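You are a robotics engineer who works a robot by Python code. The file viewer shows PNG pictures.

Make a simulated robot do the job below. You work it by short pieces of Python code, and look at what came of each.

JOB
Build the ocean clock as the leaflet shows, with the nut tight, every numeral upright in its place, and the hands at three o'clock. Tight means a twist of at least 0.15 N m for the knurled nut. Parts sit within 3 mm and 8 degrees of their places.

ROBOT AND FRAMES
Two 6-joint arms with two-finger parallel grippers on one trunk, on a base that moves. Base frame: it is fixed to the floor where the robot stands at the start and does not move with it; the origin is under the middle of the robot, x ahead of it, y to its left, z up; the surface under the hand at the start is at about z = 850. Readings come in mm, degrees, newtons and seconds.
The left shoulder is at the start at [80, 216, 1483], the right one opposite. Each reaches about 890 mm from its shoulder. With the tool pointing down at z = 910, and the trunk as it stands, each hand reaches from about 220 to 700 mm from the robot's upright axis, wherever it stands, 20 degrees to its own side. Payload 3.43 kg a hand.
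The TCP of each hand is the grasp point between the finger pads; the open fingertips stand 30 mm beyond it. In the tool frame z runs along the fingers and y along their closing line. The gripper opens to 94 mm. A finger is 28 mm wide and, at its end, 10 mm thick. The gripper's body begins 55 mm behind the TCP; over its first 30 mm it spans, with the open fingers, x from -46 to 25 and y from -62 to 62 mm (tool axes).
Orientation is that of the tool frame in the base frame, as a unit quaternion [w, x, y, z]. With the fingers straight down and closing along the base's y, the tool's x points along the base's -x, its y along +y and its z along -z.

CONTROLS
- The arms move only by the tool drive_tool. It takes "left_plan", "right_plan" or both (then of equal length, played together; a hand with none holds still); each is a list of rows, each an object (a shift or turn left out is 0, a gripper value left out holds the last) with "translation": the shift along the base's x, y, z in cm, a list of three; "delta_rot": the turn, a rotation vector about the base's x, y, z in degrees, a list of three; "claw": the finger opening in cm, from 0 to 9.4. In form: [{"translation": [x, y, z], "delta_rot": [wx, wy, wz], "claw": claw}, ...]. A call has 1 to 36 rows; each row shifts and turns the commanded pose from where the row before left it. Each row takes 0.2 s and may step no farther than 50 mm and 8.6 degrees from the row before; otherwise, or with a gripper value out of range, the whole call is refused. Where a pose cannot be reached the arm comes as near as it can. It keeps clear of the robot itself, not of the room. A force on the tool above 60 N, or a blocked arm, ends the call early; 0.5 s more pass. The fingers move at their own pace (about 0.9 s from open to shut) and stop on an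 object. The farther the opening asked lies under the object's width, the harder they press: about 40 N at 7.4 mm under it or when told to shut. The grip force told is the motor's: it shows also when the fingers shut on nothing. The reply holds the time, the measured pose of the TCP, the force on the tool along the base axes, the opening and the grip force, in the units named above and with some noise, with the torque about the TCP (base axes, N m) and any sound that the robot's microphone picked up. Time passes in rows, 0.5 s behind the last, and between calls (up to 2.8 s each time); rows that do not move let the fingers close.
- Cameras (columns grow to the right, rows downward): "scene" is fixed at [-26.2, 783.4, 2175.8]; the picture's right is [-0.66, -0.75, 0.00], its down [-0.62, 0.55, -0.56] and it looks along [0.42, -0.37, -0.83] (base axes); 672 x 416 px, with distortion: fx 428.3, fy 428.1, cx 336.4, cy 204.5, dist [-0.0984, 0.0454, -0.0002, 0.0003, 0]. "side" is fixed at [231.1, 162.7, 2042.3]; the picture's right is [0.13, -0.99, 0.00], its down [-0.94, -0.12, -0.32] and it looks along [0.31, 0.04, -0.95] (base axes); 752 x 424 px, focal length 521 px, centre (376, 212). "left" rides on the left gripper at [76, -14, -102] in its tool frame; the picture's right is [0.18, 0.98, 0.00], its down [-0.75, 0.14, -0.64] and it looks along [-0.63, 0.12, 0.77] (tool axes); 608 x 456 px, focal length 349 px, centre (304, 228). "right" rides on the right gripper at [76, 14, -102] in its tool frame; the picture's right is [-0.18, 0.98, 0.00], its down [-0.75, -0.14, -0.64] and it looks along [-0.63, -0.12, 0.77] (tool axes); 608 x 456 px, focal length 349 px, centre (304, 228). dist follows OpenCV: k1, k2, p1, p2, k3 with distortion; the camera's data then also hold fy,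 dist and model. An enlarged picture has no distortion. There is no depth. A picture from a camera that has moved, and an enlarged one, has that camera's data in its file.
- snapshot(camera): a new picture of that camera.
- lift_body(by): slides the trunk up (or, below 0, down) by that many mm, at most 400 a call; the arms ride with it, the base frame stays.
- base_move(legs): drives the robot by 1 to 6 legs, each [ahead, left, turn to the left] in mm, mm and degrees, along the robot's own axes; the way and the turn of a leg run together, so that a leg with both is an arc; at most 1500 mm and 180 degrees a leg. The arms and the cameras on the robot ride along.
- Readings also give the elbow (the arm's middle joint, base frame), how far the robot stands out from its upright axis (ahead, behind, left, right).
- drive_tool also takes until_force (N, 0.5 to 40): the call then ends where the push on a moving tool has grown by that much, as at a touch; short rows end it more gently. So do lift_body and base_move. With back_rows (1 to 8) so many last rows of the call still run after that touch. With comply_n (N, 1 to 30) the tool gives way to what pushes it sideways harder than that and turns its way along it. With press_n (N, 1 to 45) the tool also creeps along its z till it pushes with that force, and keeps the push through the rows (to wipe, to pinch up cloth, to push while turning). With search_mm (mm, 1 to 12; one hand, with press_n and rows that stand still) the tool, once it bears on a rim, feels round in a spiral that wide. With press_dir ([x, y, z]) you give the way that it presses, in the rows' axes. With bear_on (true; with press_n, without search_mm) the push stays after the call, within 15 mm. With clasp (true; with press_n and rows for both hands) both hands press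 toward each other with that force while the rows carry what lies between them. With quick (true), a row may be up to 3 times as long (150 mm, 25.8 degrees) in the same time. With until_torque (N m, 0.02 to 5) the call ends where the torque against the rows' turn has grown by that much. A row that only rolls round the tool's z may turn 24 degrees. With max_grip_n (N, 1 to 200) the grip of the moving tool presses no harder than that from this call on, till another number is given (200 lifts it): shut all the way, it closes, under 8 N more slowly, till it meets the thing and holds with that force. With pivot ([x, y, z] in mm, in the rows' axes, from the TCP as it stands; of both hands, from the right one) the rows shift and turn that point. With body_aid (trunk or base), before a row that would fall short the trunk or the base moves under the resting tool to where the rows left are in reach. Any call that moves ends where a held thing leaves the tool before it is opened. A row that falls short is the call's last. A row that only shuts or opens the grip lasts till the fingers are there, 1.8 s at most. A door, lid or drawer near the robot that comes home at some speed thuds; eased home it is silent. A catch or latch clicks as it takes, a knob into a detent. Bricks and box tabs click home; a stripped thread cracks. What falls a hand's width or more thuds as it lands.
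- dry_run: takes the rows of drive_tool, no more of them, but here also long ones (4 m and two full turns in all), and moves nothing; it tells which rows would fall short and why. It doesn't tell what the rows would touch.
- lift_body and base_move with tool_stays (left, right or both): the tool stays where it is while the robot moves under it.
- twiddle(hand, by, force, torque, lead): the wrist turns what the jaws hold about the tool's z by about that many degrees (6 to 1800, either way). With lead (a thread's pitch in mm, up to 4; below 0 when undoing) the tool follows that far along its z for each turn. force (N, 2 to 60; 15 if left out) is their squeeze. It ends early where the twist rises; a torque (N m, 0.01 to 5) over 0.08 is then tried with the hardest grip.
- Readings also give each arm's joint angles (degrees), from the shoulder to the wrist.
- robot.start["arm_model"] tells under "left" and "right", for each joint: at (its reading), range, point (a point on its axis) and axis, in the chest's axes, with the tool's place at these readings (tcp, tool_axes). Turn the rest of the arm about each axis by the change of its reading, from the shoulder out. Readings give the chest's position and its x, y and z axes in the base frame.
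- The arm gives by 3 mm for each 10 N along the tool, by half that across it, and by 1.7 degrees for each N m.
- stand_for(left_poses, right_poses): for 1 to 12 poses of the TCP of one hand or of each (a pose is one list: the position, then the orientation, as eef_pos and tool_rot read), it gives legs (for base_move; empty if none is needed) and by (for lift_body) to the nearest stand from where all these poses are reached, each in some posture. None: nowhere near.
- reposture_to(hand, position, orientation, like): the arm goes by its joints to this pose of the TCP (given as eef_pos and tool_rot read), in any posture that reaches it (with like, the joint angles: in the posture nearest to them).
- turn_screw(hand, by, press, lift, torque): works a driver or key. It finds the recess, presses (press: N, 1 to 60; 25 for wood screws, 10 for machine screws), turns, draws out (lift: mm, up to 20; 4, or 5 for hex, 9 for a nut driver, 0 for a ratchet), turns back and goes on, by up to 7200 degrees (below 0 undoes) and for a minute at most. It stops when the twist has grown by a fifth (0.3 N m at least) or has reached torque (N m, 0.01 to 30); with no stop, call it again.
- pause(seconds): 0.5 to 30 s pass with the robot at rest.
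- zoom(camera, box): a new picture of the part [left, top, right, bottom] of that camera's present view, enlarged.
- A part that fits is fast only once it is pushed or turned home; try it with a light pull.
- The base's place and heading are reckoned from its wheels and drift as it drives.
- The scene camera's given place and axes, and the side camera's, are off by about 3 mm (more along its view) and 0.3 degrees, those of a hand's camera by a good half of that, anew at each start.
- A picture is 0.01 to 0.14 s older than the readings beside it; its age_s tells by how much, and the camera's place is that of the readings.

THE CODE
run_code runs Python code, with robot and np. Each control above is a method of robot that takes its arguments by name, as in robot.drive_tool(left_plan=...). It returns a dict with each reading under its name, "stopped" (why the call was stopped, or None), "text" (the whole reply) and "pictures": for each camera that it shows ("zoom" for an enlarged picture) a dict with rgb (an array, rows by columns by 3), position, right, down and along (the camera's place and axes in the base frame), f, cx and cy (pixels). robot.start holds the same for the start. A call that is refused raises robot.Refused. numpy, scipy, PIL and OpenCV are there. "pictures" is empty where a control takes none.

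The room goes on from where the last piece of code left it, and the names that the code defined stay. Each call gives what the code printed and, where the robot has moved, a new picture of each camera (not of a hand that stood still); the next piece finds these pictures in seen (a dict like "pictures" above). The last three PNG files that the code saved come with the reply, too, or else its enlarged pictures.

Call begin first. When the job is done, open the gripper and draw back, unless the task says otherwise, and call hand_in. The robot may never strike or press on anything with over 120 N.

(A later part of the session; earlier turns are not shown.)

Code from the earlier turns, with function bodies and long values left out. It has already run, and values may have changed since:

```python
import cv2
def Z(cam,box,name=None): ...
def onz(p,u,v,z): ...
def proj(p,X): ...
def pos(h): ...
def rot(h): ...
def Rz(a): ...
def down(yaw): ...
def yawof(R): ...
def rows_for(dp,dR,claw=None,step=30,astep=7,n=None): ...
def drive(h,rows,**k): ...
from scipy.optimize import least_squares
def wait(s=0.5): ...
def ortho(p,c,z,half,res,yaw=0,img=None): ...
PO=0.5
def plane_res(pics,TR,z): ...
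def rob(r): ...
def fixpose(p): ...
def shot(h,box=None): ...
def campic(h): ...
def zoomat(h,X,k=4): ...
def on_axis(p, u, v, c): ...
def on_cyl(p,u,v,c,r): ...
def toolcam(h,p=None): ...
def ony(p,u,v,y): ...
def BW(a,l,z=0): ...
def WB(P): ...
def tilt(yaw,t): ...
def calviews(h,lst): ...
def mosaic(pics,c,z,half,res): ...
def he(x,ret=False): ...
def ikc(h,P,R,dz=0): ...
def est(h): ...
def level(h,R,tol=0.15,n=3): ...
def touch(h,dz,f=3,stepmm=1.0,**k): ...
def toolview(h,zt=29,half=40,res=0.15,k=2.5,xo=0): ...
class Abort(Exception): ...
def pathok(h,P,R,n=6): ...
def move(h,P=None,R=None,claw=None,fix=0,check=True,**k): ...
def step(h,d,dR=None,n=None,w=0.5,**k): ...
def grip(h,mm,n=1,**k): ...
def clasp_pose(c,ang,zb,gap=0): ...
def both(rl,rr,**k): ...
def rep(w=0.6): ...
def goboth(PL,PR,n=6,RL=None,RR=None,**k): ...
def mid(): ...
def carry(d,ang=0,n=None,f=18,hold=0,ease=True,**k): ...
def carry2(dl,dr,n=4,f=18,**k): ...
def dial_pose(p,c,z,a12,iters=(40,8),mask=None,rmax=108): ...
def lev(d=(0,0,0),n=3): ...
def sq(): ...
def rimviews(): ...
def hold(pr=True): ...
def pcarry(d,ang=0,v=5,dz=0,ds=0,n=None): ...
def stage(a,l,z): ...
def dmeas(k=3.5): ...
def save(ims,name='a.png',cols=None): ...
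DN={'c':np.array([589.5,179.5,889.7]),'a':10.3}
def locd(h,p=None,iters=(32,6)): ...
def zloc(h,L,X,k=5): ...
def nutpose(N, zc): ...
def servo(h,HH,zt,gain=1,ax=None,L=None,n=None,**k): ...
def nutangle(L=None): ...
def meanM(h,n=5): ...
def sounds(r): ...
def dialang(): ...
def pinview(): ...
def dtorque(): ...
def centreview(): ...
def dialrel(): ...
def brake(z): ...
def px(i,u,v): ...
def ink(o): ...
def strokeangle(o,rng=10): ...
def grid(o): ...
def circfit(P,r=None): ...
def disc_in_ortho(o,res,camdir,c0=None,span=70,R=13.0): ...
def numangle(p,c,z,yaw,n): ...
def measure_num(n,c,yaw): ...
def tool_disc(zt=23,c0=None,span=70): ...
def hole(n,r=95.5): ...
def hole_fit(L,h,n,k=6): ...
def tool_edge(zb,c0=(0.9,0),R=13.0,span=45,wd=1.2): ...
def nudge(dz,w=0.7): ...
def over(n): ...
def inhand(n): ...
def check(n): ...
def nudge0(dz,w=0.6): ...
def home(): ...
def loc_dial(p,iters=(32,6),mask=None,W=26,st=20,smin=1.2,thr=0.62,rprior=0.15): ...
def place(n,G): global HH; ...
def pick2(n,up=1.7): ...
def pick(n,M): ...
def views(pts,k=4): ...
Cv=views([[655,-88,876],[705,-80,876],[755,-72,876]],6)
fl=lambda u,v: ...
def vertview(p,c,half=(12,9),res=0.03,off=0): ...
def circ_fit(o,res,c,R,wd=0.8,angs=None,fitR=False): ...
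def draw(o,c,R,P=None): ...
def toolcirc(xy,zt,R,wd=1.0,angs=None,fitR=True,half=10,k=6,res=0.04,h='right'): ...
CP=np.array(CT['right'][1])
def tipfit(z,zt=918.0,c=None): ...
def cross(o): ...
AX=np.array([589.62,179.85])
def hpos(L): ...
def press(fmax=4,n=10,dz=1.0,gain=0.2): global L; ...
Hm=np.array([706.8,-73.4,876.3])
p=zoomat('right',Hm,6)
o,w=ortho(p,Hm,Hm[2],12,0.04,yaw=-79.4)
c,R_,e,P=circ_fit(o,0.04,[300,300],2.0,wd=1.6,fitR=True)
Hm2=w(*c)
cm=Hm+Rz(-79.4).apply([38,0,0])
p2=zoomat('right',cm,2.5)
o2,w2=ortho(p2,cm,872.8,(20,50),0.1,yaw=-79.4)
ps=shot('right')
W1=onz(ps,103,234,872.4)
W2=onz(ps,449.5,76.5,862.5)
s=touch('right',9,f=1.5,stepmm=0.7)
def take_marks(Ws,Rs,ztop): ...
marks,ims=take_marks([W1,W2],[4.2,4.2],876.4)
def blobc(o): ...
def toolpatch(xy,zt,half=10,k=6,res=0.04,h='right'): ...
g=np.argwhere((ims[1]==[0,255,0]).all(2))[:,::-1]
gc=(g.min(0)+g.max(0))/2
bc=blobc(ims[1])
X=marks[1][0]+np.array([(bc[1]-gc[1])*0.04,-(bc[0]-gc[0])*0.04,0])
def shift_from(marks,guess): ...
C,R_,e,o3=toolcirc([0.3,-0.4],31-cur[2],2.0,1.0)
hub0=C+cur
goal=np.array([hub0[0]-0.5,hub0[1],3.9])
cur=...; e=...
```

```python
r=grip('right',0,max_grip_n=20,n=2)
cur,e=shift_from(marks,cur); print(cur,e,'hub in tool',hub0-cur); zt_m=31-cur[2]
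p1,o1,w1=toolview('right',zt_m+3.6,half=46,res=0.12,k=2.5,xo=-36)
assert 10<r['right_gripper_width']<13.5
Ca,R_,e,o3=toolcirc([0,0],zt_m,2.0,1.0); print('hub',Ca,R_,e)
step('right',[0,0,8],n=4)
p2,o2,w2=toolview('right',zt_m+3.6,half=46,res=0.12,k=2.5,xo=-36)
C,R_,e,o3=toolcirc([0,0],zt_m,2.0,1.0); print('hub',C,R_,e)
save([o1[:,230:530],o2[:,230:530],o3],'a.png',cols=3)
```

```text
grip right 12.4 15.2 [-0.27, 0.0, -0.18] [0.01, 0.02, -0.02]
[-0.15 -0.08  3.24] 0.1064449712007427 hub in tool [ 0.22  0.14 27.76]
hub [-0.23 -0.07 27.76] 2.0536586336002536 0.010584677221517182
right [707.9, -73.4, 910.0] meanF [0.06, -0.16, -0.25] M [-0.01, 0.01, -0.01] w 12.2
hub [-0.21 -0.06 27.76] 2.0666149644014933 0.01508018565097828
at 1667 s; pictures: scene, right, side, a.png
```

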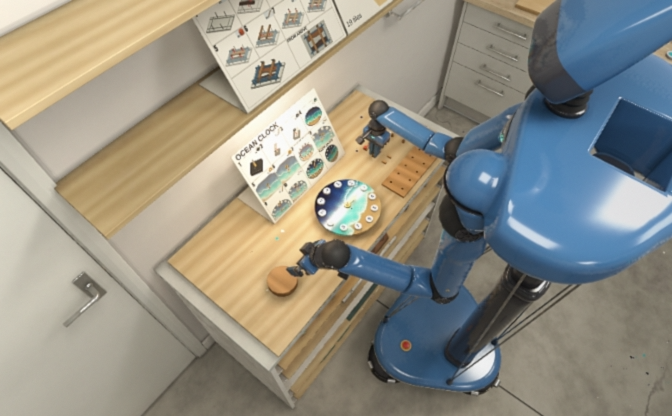

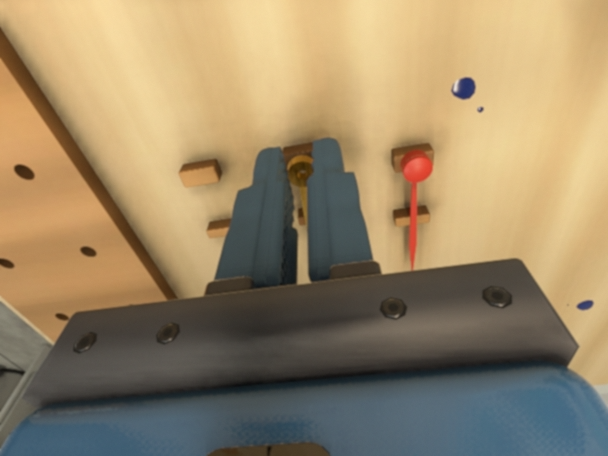

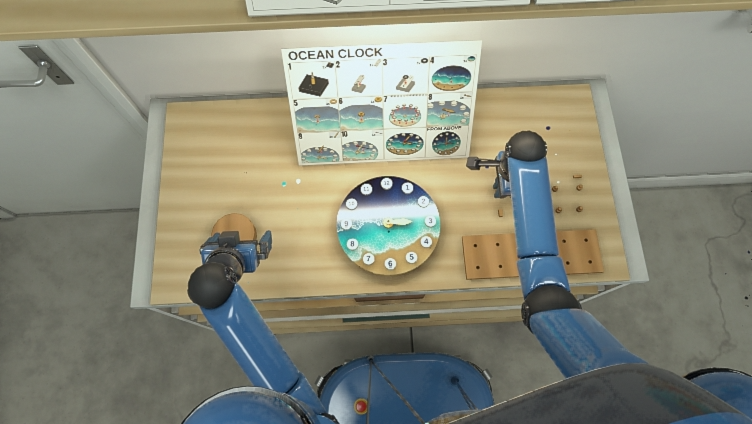

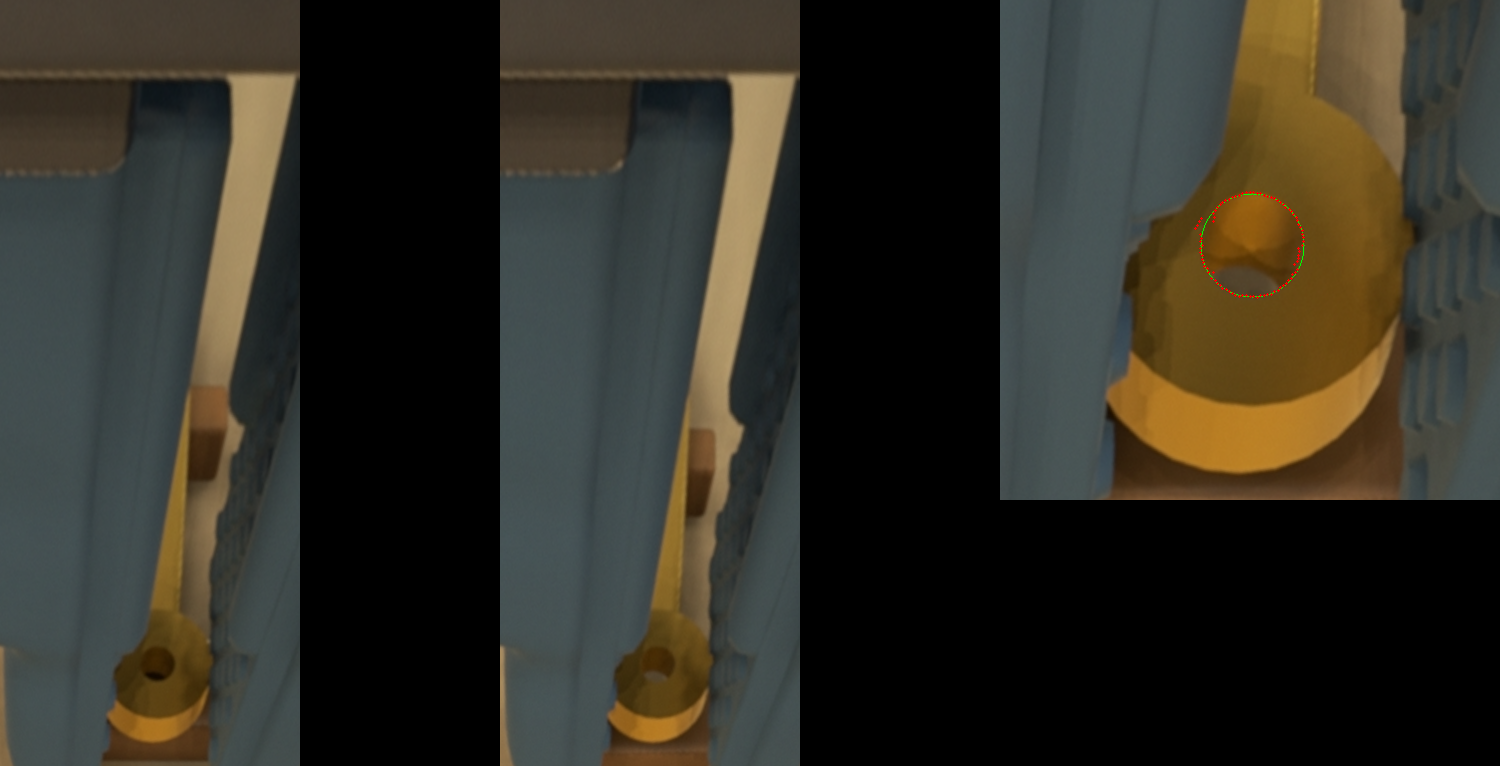

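```python
step('right',[0,0,30],n=5)
move('right',[pos('right')[0],pos('right')[1],968],rot('right'),verbose=False)
move('right',np.r_[AX+[0,-1],968],down(DN['a']+0.4))
wait(0.5); L=locd('right'); print(L['ep'],L['ep']-L['rp'],yawof(L['eR']),L['eR'].apply([0,0,1])*57.3,L['n'])
d=down(DN['a'])*L['eR'].inv(); print(d.as_rotvec(degrees=True))
C,R_,e,o3=toolcirc([0,0],27.4,2.0,1.0); print('hub',C,R_,e)
ps=Z('side',[340,160,440,240])
z=zloc('right',L,np.r_[AX,915],5)
save([z['rgb'],o3,ps['rgb']],'a.png')
```

```text
right [708.1, -72.8, 940.5] meanF [-0.06, -0.06, -0.24] M [-0.02, -0.01, 0.03] w 12.2
right t 1674.7 pos [589.8, 178.2, 968.2] yaw 8.95 z [-0.004, -0.004, -1.0] F [0.0, -0.1, 0.4] M [0.0, 0.02, -0.02] w 12.2 ff 20.2 J [-32.6, 24.3, 0.0, 80.0, 0.0, -104.6, 33.3] stop None
[589.74 178.18 966.99] [-0.2   0.07 -0.3 ] 8.459678607764719 [ -0.21  -0.2  -57.3 ] 312
[ 0.2  -0.21  0.48]
hub [ 0.04 -0.02 27.4 ] 2.085721153490991 0.018712749697318714
at 1675 s; pictures: scene, right, side, a.png
```

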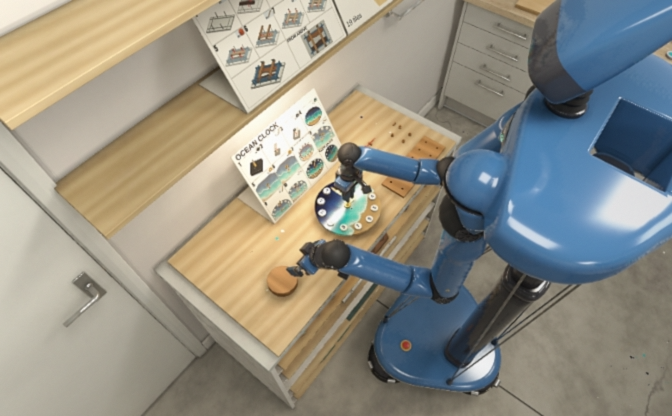

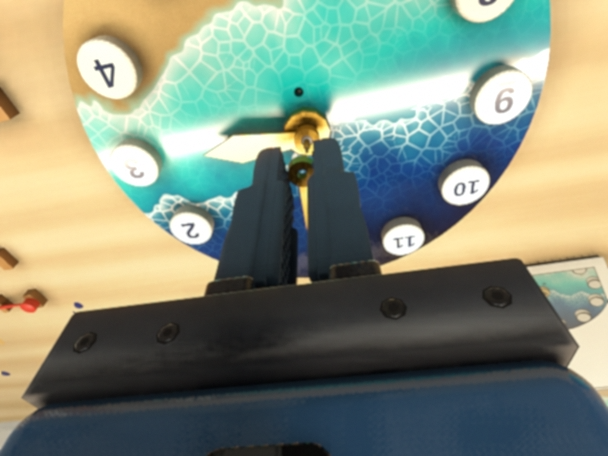

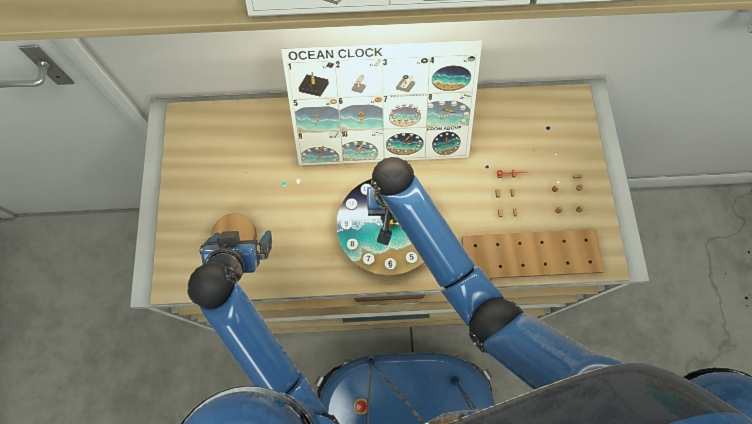

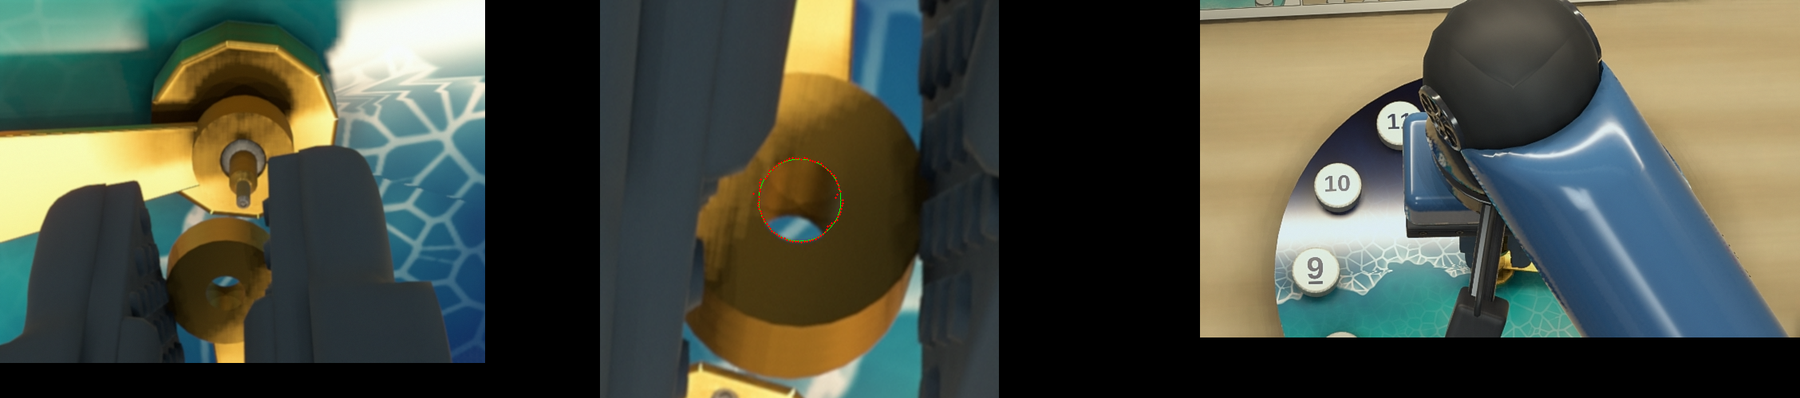

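```python
z=zloc('right',L,np.r_[AX,915],6); ot,wt=tipfit(z,919.0)
HH=np.array([0.04,0.0,32.4])
drive('right',rows_for([0,0,0],d,n=1)); wait(0.5)
L,r=servo('right',HH,926,n=3)
L,r=servo('right',HH,923,L=L,n=1,gain=0.5)
L,r=servo('right',HH,921,L=L,n=1,gain=0.35)
save([cross(ot)],'a.png')
```

```text
right [588.7, 179.1, 958.8] meanF [-0.32, -0.42, -0.07] M [0.02, 0.03, -0.01] w 12.2
  at [589.55 178.98 926.15] off [0.07 0.87] tilt [-0.01  0.02] yaw 9.26 312
right [589.3, 178.5, 954.5] meanF [-0.1, -0.27, -0.3] M [-0.01, 0.01, -0.02] w 12.2
  at [589.69 179.04 922.86] off [-0.07  0.81] tilt [0.01 0.04] yaw 9.26 313
right [589.4, 179.5, 954.3] meanF [0.02, -0.04, 0.61] M [0.01, -0.01, -0.02] w 12.2
  at [590.01 179.21 921.02] off [-0.39  0.64] tilt [-0.    0.04] yaw 9.26 322
at 1680 s; pictures: scene, right, side, a.png
```

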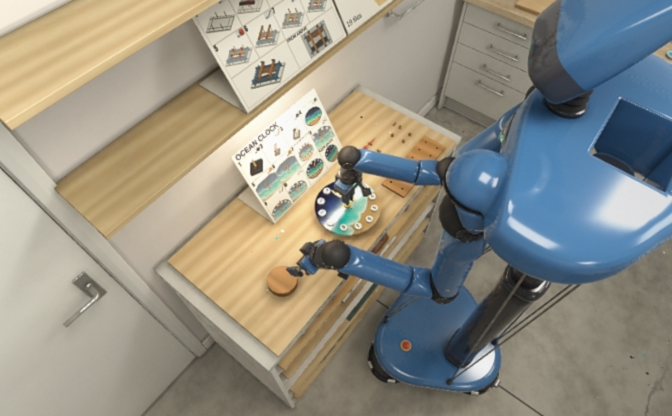

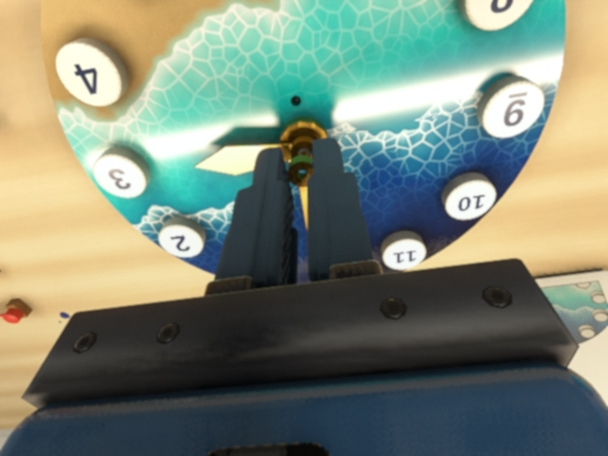

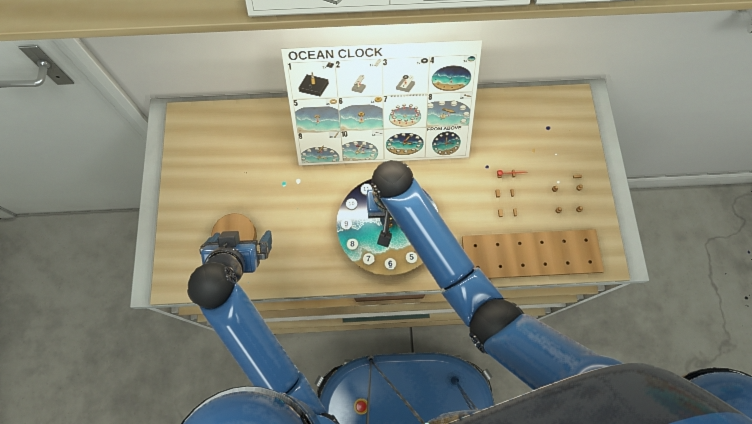

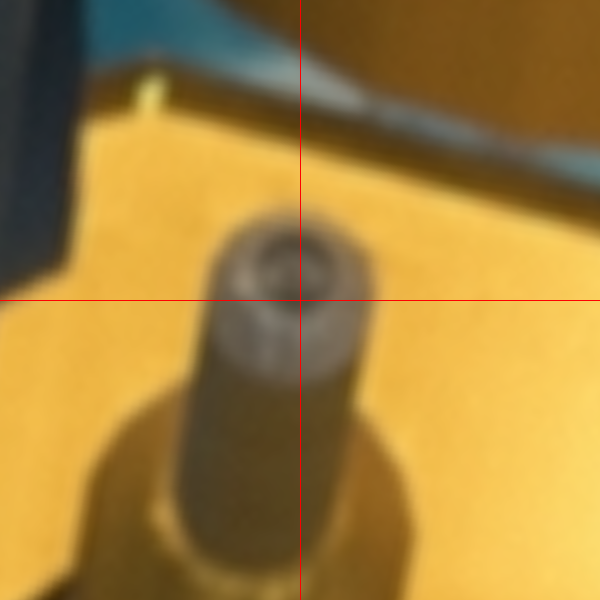

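```python
AX=np.array([589.62,179.88])
L,r=servo('right',HH,920.6,L=L,n=1,gain=0.8)
if np.linalg.norm(AX-hpos(L)[:2])>0.6: L,r=servo('right',HH,920.6,L=L,n=1,gain=0.5)
snap,r=press(2.0,n=5,dz=1.1,gain=0.25)
C,R_,e,o3=toolcirc([0,0],27.4,2.0,0.5); print('hub',C,R_,e); save([o3],'a.png')
```

```text
right [588.3, 180.9, 952.7] meanF [0.12, -0.3, -0.14] M [-0.01, -0.01, 0.01] w 12.2
  at [589.46 179.98 920.7 ] off [ 0.16 -0.1 ] tilt [-0.    0.04] yaw 9.26 313
[589.69 180.1  919.91] off [-0.07 -0.22] [-0.55, 0.13, -0.22] [0.02, 0.0, 0.01] [] tilt [-0.02  0.04] yaw 9.26
[589.83 180.21 918.62] off [-0.21 -0.33] [-0.06, -0.27, -0.23] [0.0, 0.03, 0.0] [] tilt [-0.01  0.03] yaw 9.26
[589.98 180.28 917.29] off [-0.36 -0.4 ] [-0.16, 0.11, -0.07] [-0.04, -0.05, -0.01] [] tilt [-0.01  0.03] yaw 9.26
[590.15 180.38 915.99] off [-0.53 -0.5 ] [-0.11, 0.18, -0.12] [0.02, -0.01, -0.02] [] tilt [0.   0.04] yaw 9.26
[589.12 180.38 915.65] off [ 0.5 -0.5] [0.51, 0.13, 0.0] [0.03, 0.0, 0.02] [] tilt [0.02 0.03] yaw 9.26
hub [ 0.01 -0.02 27.4 ] 2.039705925882328 0.013236600775175305
at 1686 s; pictures: scene, right, side, a.png
```

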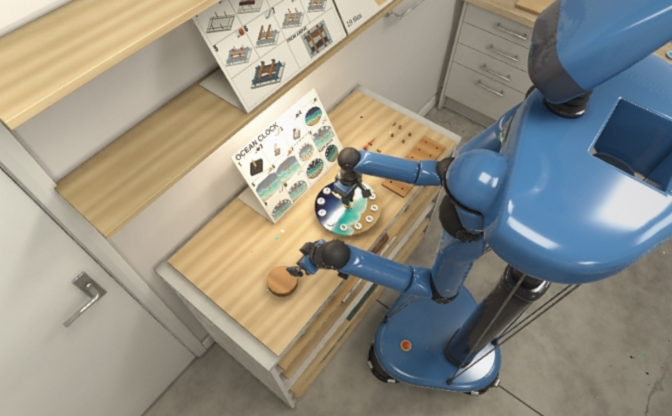

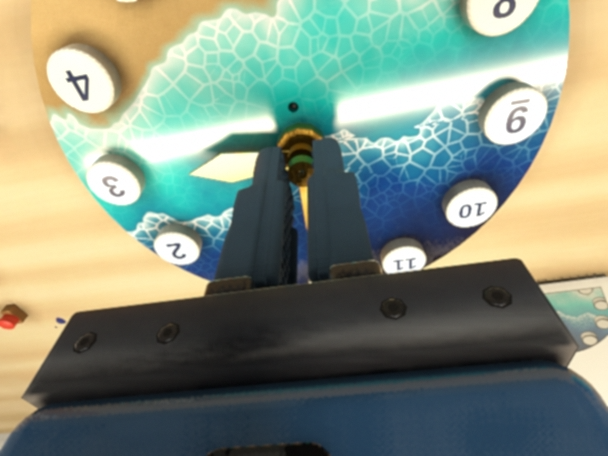

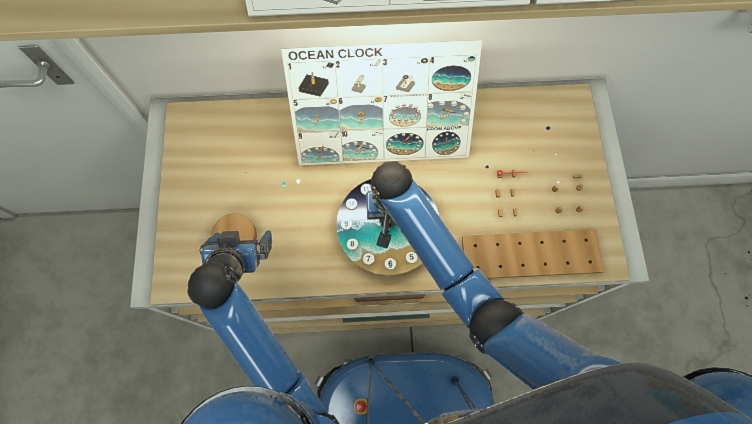

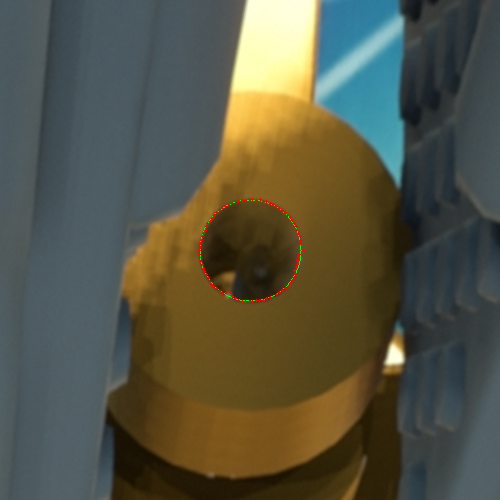

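```python
snap,r=press(3.5,n=11,dz=1.0,gain=0.35)
C,R_,e,o3=toolcirc([0,0],27.4,2.0,0.5,angs=np.arange(0,181,4)); print('hub',C,R_,e); save([o3],'a.png')
```

```text
[589.24 180.46 914.33] off [ 0.38 -0.58] [0.06, 0.02, 0.21] [0.0, 0.0, -0.01] [] tilt [-0.01  0.04] yaw 9.26
[590.14 179.92 913.04] off [-0.52 -0.04] [-0.52, 0.04, -0.33] [-0.01, 0.0, 0.0] [] tilt [0.01 0.04] yaw 9.26
[589.5  180.01 913.13] off [ 0.12 -0.13] [1.57, -0.06, 1.5] [0.01, -0.07, 0.01] [] tilt [0.11 0.05] yaw 9.26
[589.63 179.83 912.92] off [-0.01  0.05] [1.8, 0.83, 2.32] [0.06, -0.01, 0.01] [] tilt [0.15 0.12] yaw 9.26
[589.91 179.87 910.33] off [-0.29  0.01] [0.21, 0.3, -0.43] [0.0, -0.02, 0.0] [] tilt [0.01 0.03] yaw 9.26
[589.87 179.7  909.19] off [-0.25  0.18] [1.57, 0.87, 0.39] [0.01, -0.06, -0.01] [] tilt [0.08 0.09] yaw 9.26
[589.99 179.69 907.62] off [-0.37  0.19] [0.73, 0.42, -0.36] [0.0, -0.04, 0.0] [] tilt [-0.01  0.03] yaw 9.25
[590.19 179.81 907.36] off [-0.57  0.07] [-0.28, 0.29, 0.25] [0.02, -0.01, 0.04] [] tilt [-0.    0.04] yaw 9.26
[589.95 180.1  907.34] off [-0.33 -0.22] [2.0, -0.22, 2.61] [0.04, -0.07, 0.01] ['heard: snap'] tilt [0.2 0.1] yaw 9.25
hub [ 0.   -0.04 27.4 ] 2.058648127409241 0.007729688940104041
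at 1696 s; pictures: scene, right, side, a.png
```

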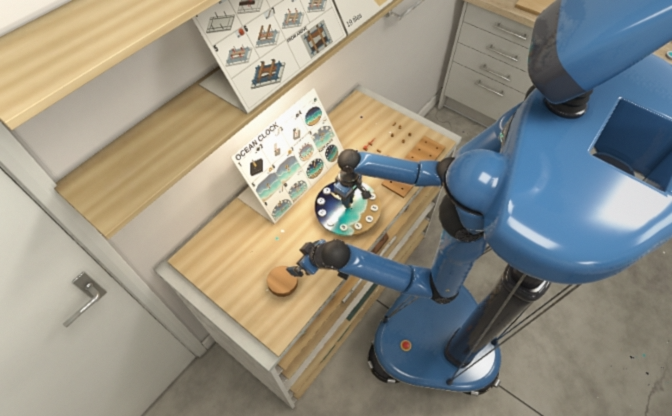

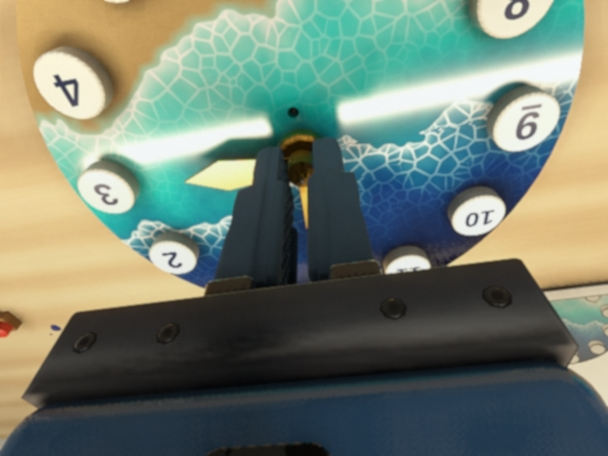

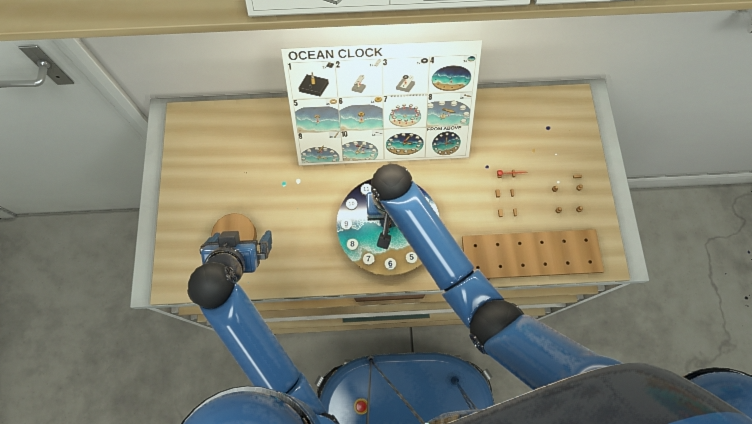

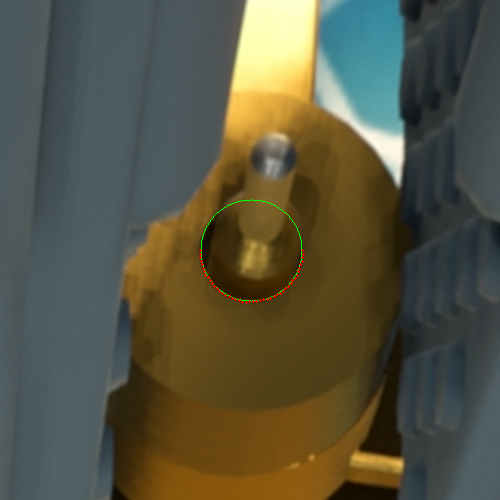

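```python
for d in (0.9,0.9,0.9,0.9,0.8,0.8):
    r,s,L=nudge(d)
    if r['right_mean force'][2]<-1.2: break
```

```text
0.9 [590.11 180.01 908.08] [2.84, -0.75, 2.1] [-0.01, -0.11, 0.0] [] tilt [0.24 0.06] yaw 9.23
0.9 [590.19 179.96 908.42] [2.79, -0.67, 1.45] [0.0, -0.11, -0.02] [] tilt [0.22 0.06] yaw 9.24
0.9 [590.18 179.96 908.43] [2.92, 0.12, -1.51] [0.02, -0.11, 0.04] [] tilt [0.17 0.07] yaw 9.25
at 1699 s; pictures: scene, side
```

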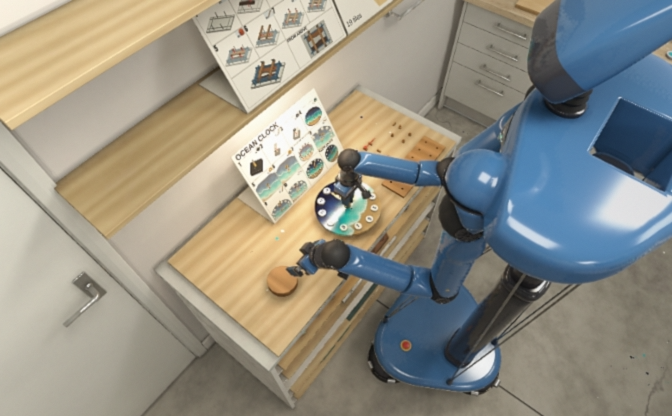

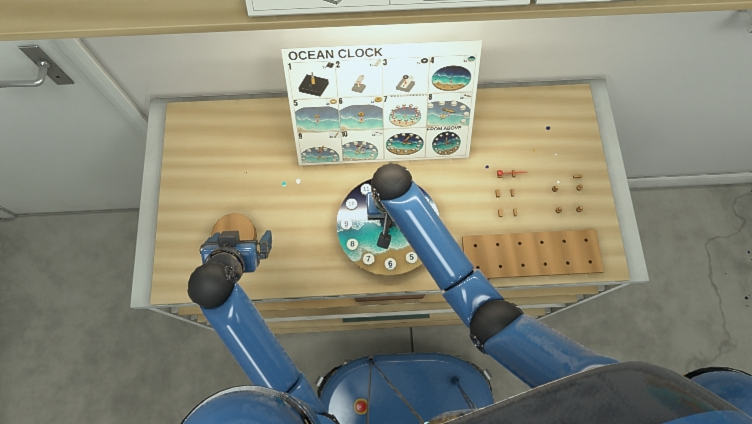

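```python
r=drive('right',rows_for([0.5,0,-0.5],None,n=1)); r=wait(0.6); print(r['right_mean force'])
grip('right',26,n=2); step('right',[0,0,14],n=3); step('right',[0,0,15],n=3); grip('right',70,n=3)
L=locd('right'); z=zloc('right',L,np.r_[AX+Rz(DN['a']).apply([25,-15,0])[:2],908],2.0)
cc=np.r_[AX,0]+Rz(DN['a']).apply([30,-15,0])
o,w=ortho(z,cc,910.3,(50,60),0.1,yaw=DN['a']); n=o.shape; o=o.copy(); cv2.line(o,(0,900),(n[1],900),(255,0,0),1); cv2.line(o,(350,0),(350,n[0]),(255,0,0),1)
save([o],'a.png')
```

```text
[2.73, 0.08, -1.58]
grip right 26.1 0.2 [0.21, -0.25, -0.01] [0.0, 0.02, 0.04]
right [588.2, 178.4, 954.4] meanF [-0.17, 0.1, 0.2] M [0.01, -0.01, 0.01] w 26.1
right [587.6, 179.6, 969.3] meanF [0.05, 0.1, -0.22] M [0.0, 0.02, -0.02] w 26.1
grip right 70.1 0.0 [-0.31, 0.03, -0.04] [-0.02, 0.03, -0.02]
at 1706 s; pictures: scene, right, side, a.png
```

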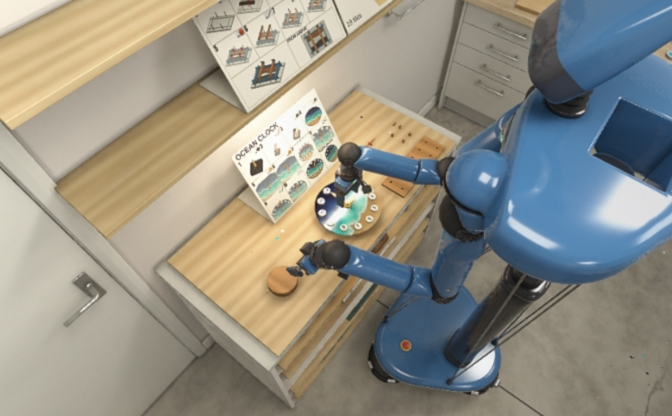

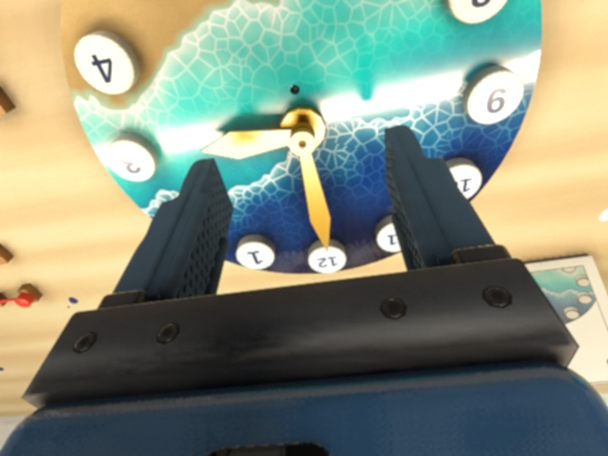

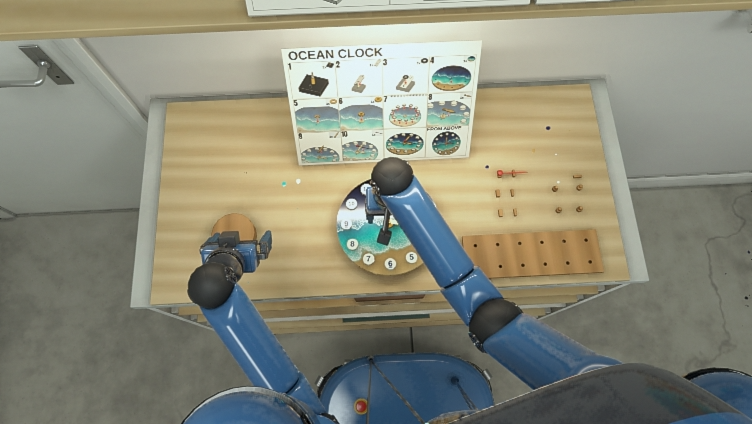

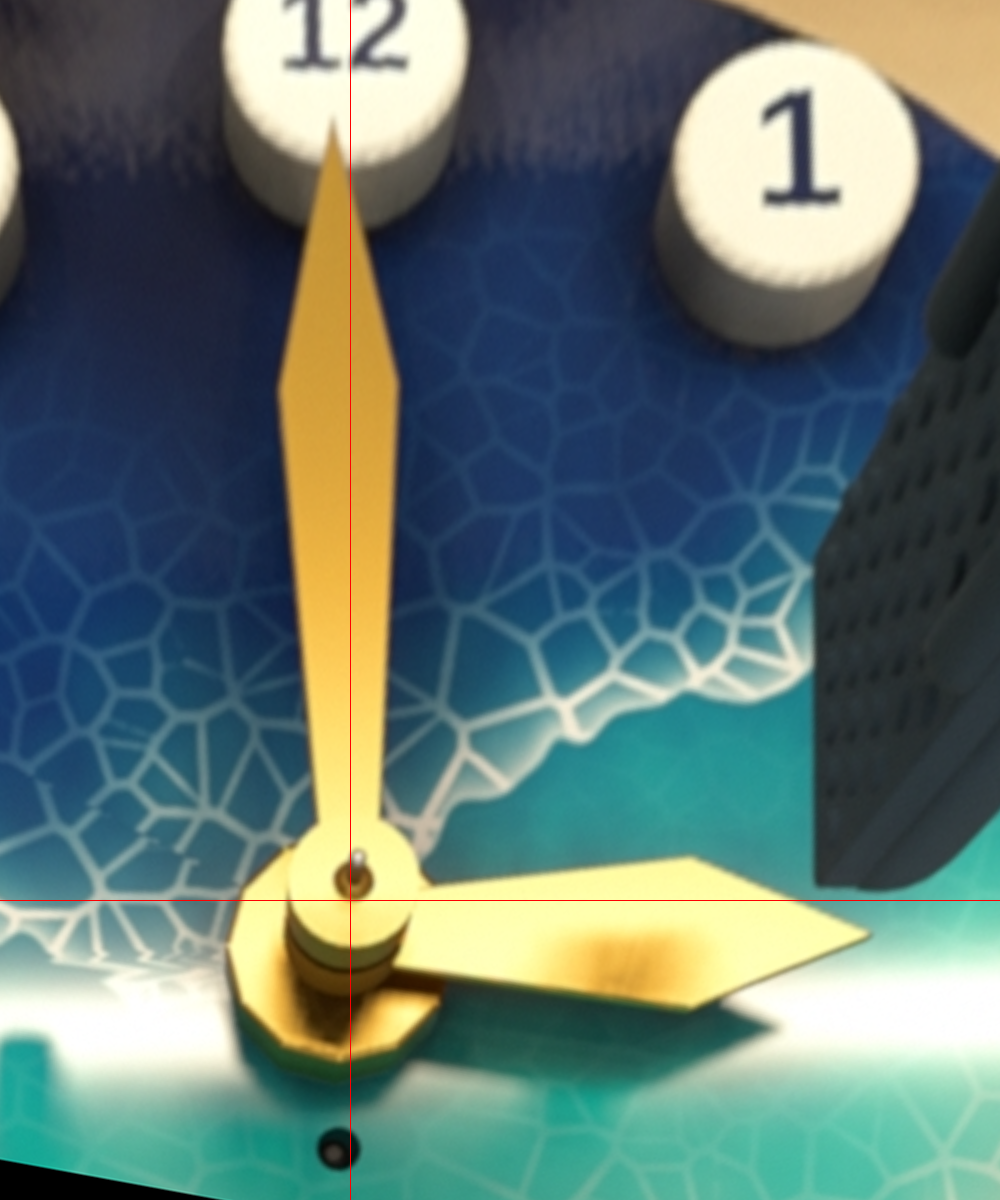

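```python
Hs=np.array([757.6,-72.4,876.3])
move('right',np.r_[680,30,968],down(-35),claw=26,verbose=False)
move('right',np.r_[Hs[:2],968],down(-79.4),verbose=False)
move('right',np.r_[Hs[:2],925],down(-79.4)); level('right',down(-79.4)); wait(0.5)
p=zoomat('right',Hs,6); o,w=ortho(p,Hs,871.5,12,0.04,yaw=-79.4)
c,R_,e,P=circ_fit(o,0.04,[300,300],6.32,wd=2.0,angs=np.arange(30,171,3)); Hs2=w(*c); print(Hs2,R_,e,p['ep'])
cm=Hs+Rz(-79.4).apply([38,0,0]); p2=zoomat('right',cm,2.5); o2,w2=ortho(p2,cm,872.8,(20,50),0.1,yaw=-79.4)
save([draw(o,c,R_/0.04,P),o2,vertview(Cv[2],np.r_[Hs2[:2],875],half=(10,9),off=6.3)],'a.png')
```

```text
right t 1714.1 pos [755.9, -71.3, 926.6] yaw -79.70 z [0.0, 0.0, -1.0] F [0.1, 1.0, 0.6] M [0.05, -0.01, 0.0] w 26.1 ff 0.0 J [0.6, 32.4, 0.0, 59.3, 0.0, -91.7, 88.8] stop None
[756.94 -72.25 871.5 ] 6.32 0.15018636425355908 [757.59 -72.84 927.45]
at 1718 s; pictures: scene, right, side, a.png
```

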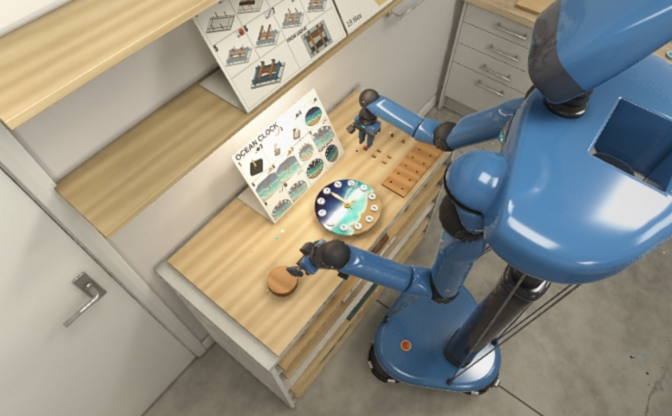

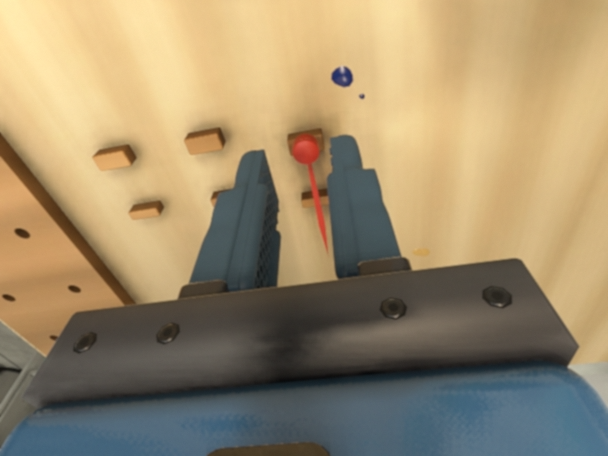

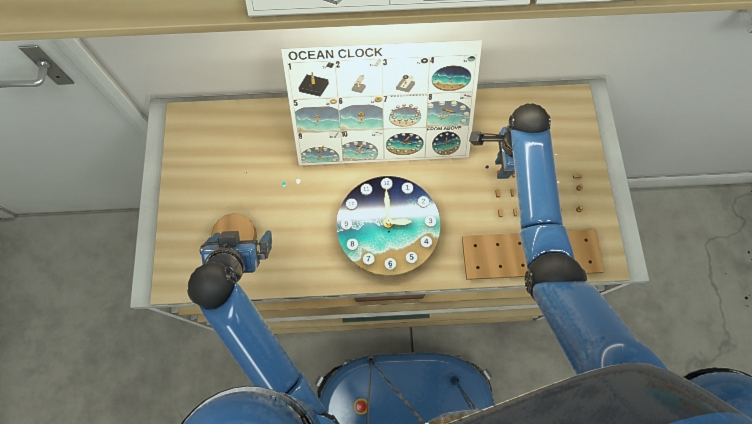

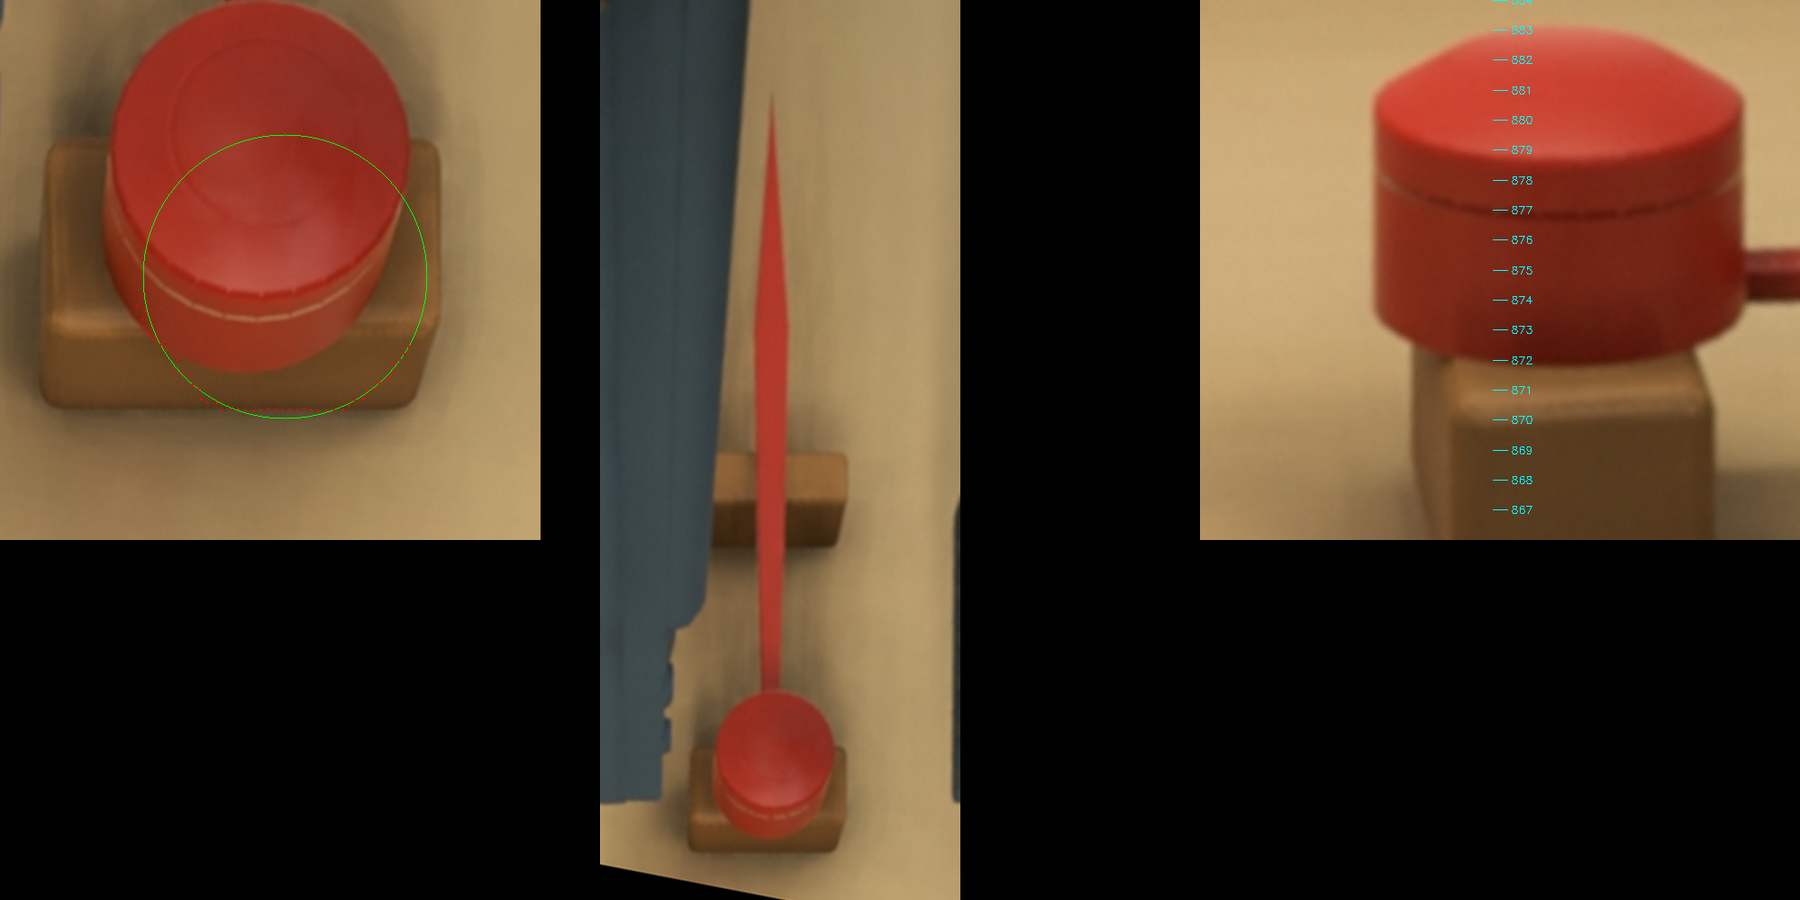

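```python
def redmap(o):
    f=o.astype(np.float32); g=np.clip(((f[...,0]-f[...,1])/(f[...,0]+f[...,1]+8)-0.15)/0.3,0,1)*255; return np.repeat(g[...,None],3,2)
c,R_,e,P=circ_fit(redmap(o),0.04,[273,258],6.35,wd=0.7,angs=np.arange(40,171,3)); Hs2=w(*c); print(Hs2,R_,e); oa=draw(o,c,R_/0.04,P)
def capfit(zb,xy=(0,0),wd=1.5):
    o,w=toolpatch(xy,zb); c,R_,e,P=circ_fit(redmap(o),0.04,[250,250],6.35,wd=wd,angs=np.arange(55,146,2)); return w(*c),e,draw(o,c,R_/0.04,P)
step('right',np.r_[Hs2[:2],915]-p['ep'],down(-79.5)*p['eR'].inv(),n=4)
C,e,ob=capfit(pos('right')[2]-871.5+1); print(C,e)
r=step('right',rot('right').apply([C[0]-0.3,C[1],0])*0.7+[0,0,902.6-pos('right')[2]],n=8,until_force=2.5)
C,e,oc=capfit(32.4); print(C,e)
save([oa,ob,oc],'a.png')
```

```text
[759.02 -73.96 871.5 ] 6.3500000000000005 0.014366864772044892
right [758.8, -72.8, 914.5] meanF [0.18, -0.26, -0.28] M [-0.01, 0.0, -0.01] w 26.1
[-0.35 -1.86 44.  ] 0.01648578527617474
right [757.6, -75.1, 902.5] meanF [0.03, -0.02, 0.2] M [0.04, 0.01, -0.01] w 26.1
[ 0.38 -0.31 32.4 ] 0.014465687169835633
at 1722 s; pictures: scene, right, side, a.png
```

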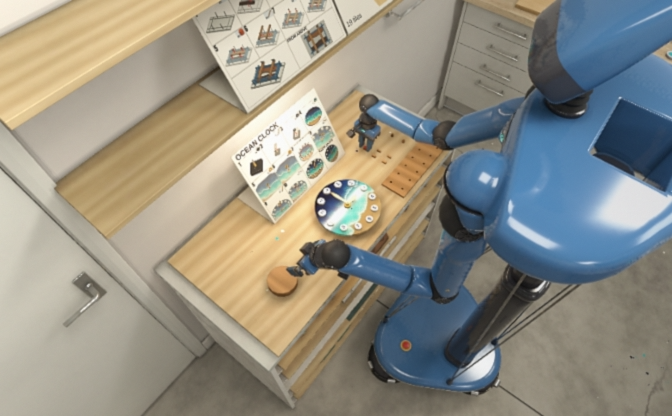

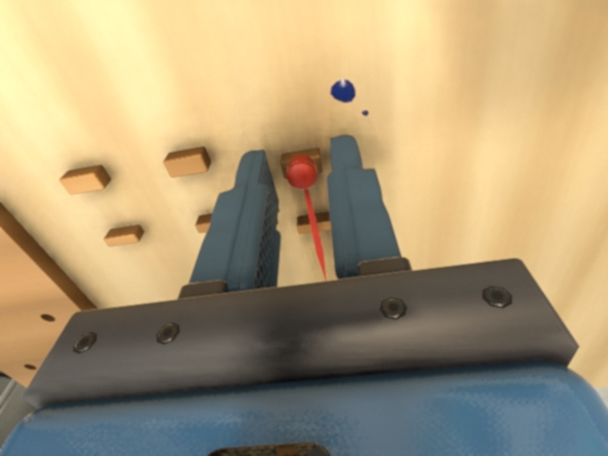

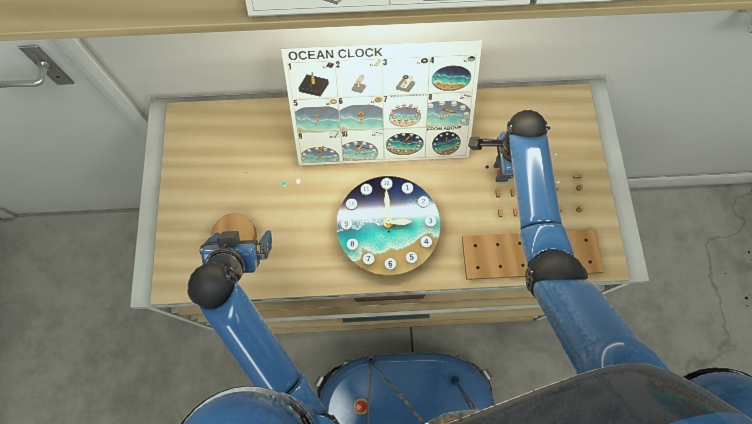

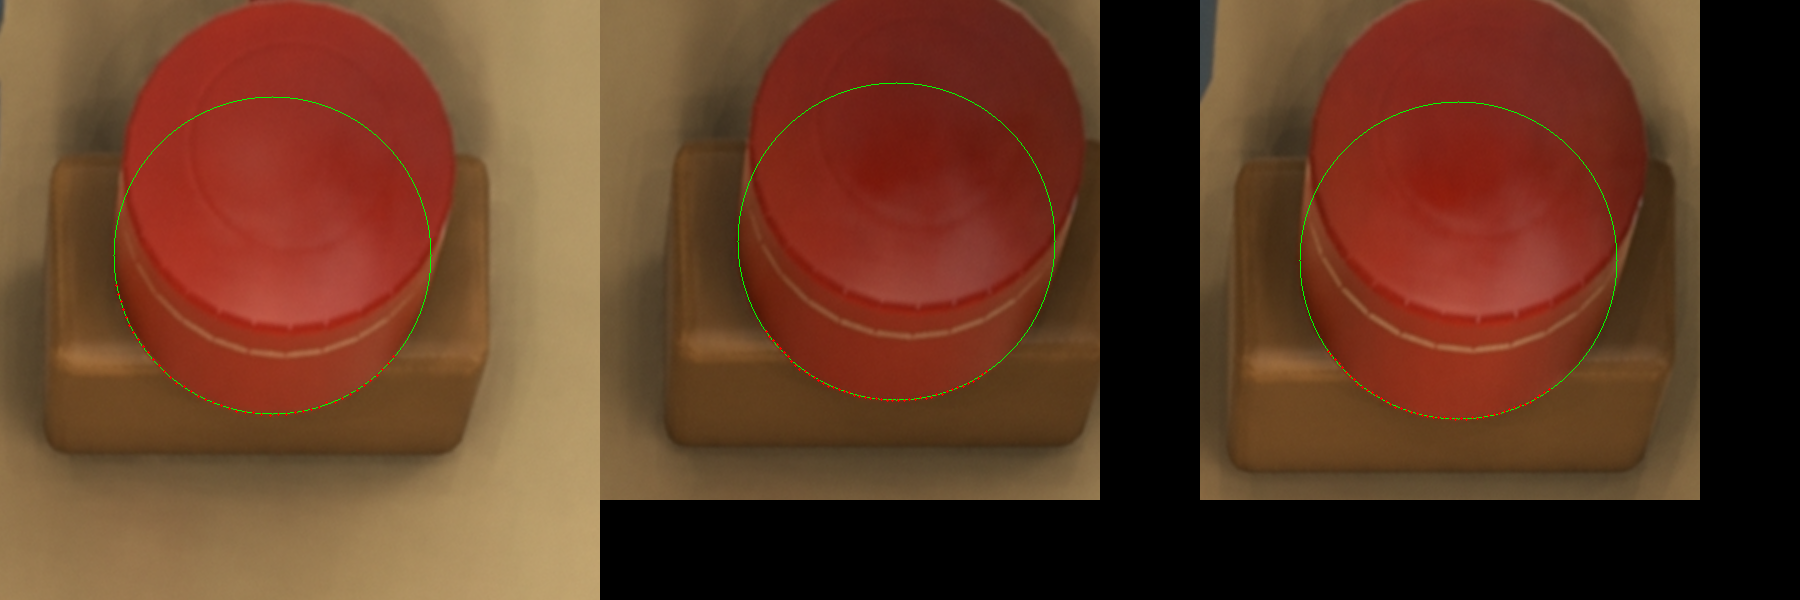

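```python
p0,o0,w0=toolview('right',31,half=46,res=0.12,k=2.5,xo=-36)
r=grip('right',0,max_grip_n=20,n=3); wait(0.8)
assert 10<r['right_gripper_width']<13.8
C1,e,o1=capfit(32.4); print(C1,e)
step('right',[0,0,8],n=4)
C2,e,o2=capfit(32.4); print(C2,e)
p2,o3,w2=toolview('right',31,half=46,res=0.12,k=2.5,xo=-36)
save([o0[:,230:530],o3[:,230:530],o2],'a.png',cols=3)
```

```text
grip right 12.1 20.0 [0.05, 0.11, 0.04] [-0.01, 0.01, -0.01]
[-0.04 -0.01 32.4 ] 0.016727225400858855
right [757.1, -74.3, 908.3] meanF [0.1, 0.03, 0.47] M [0.03, 0.0, 0.0] w 12.1
[ 0.08 -0.02 32.4 ] 0.019084936312000308
at 1727 s; pictures: scene, right, side, a.png
```

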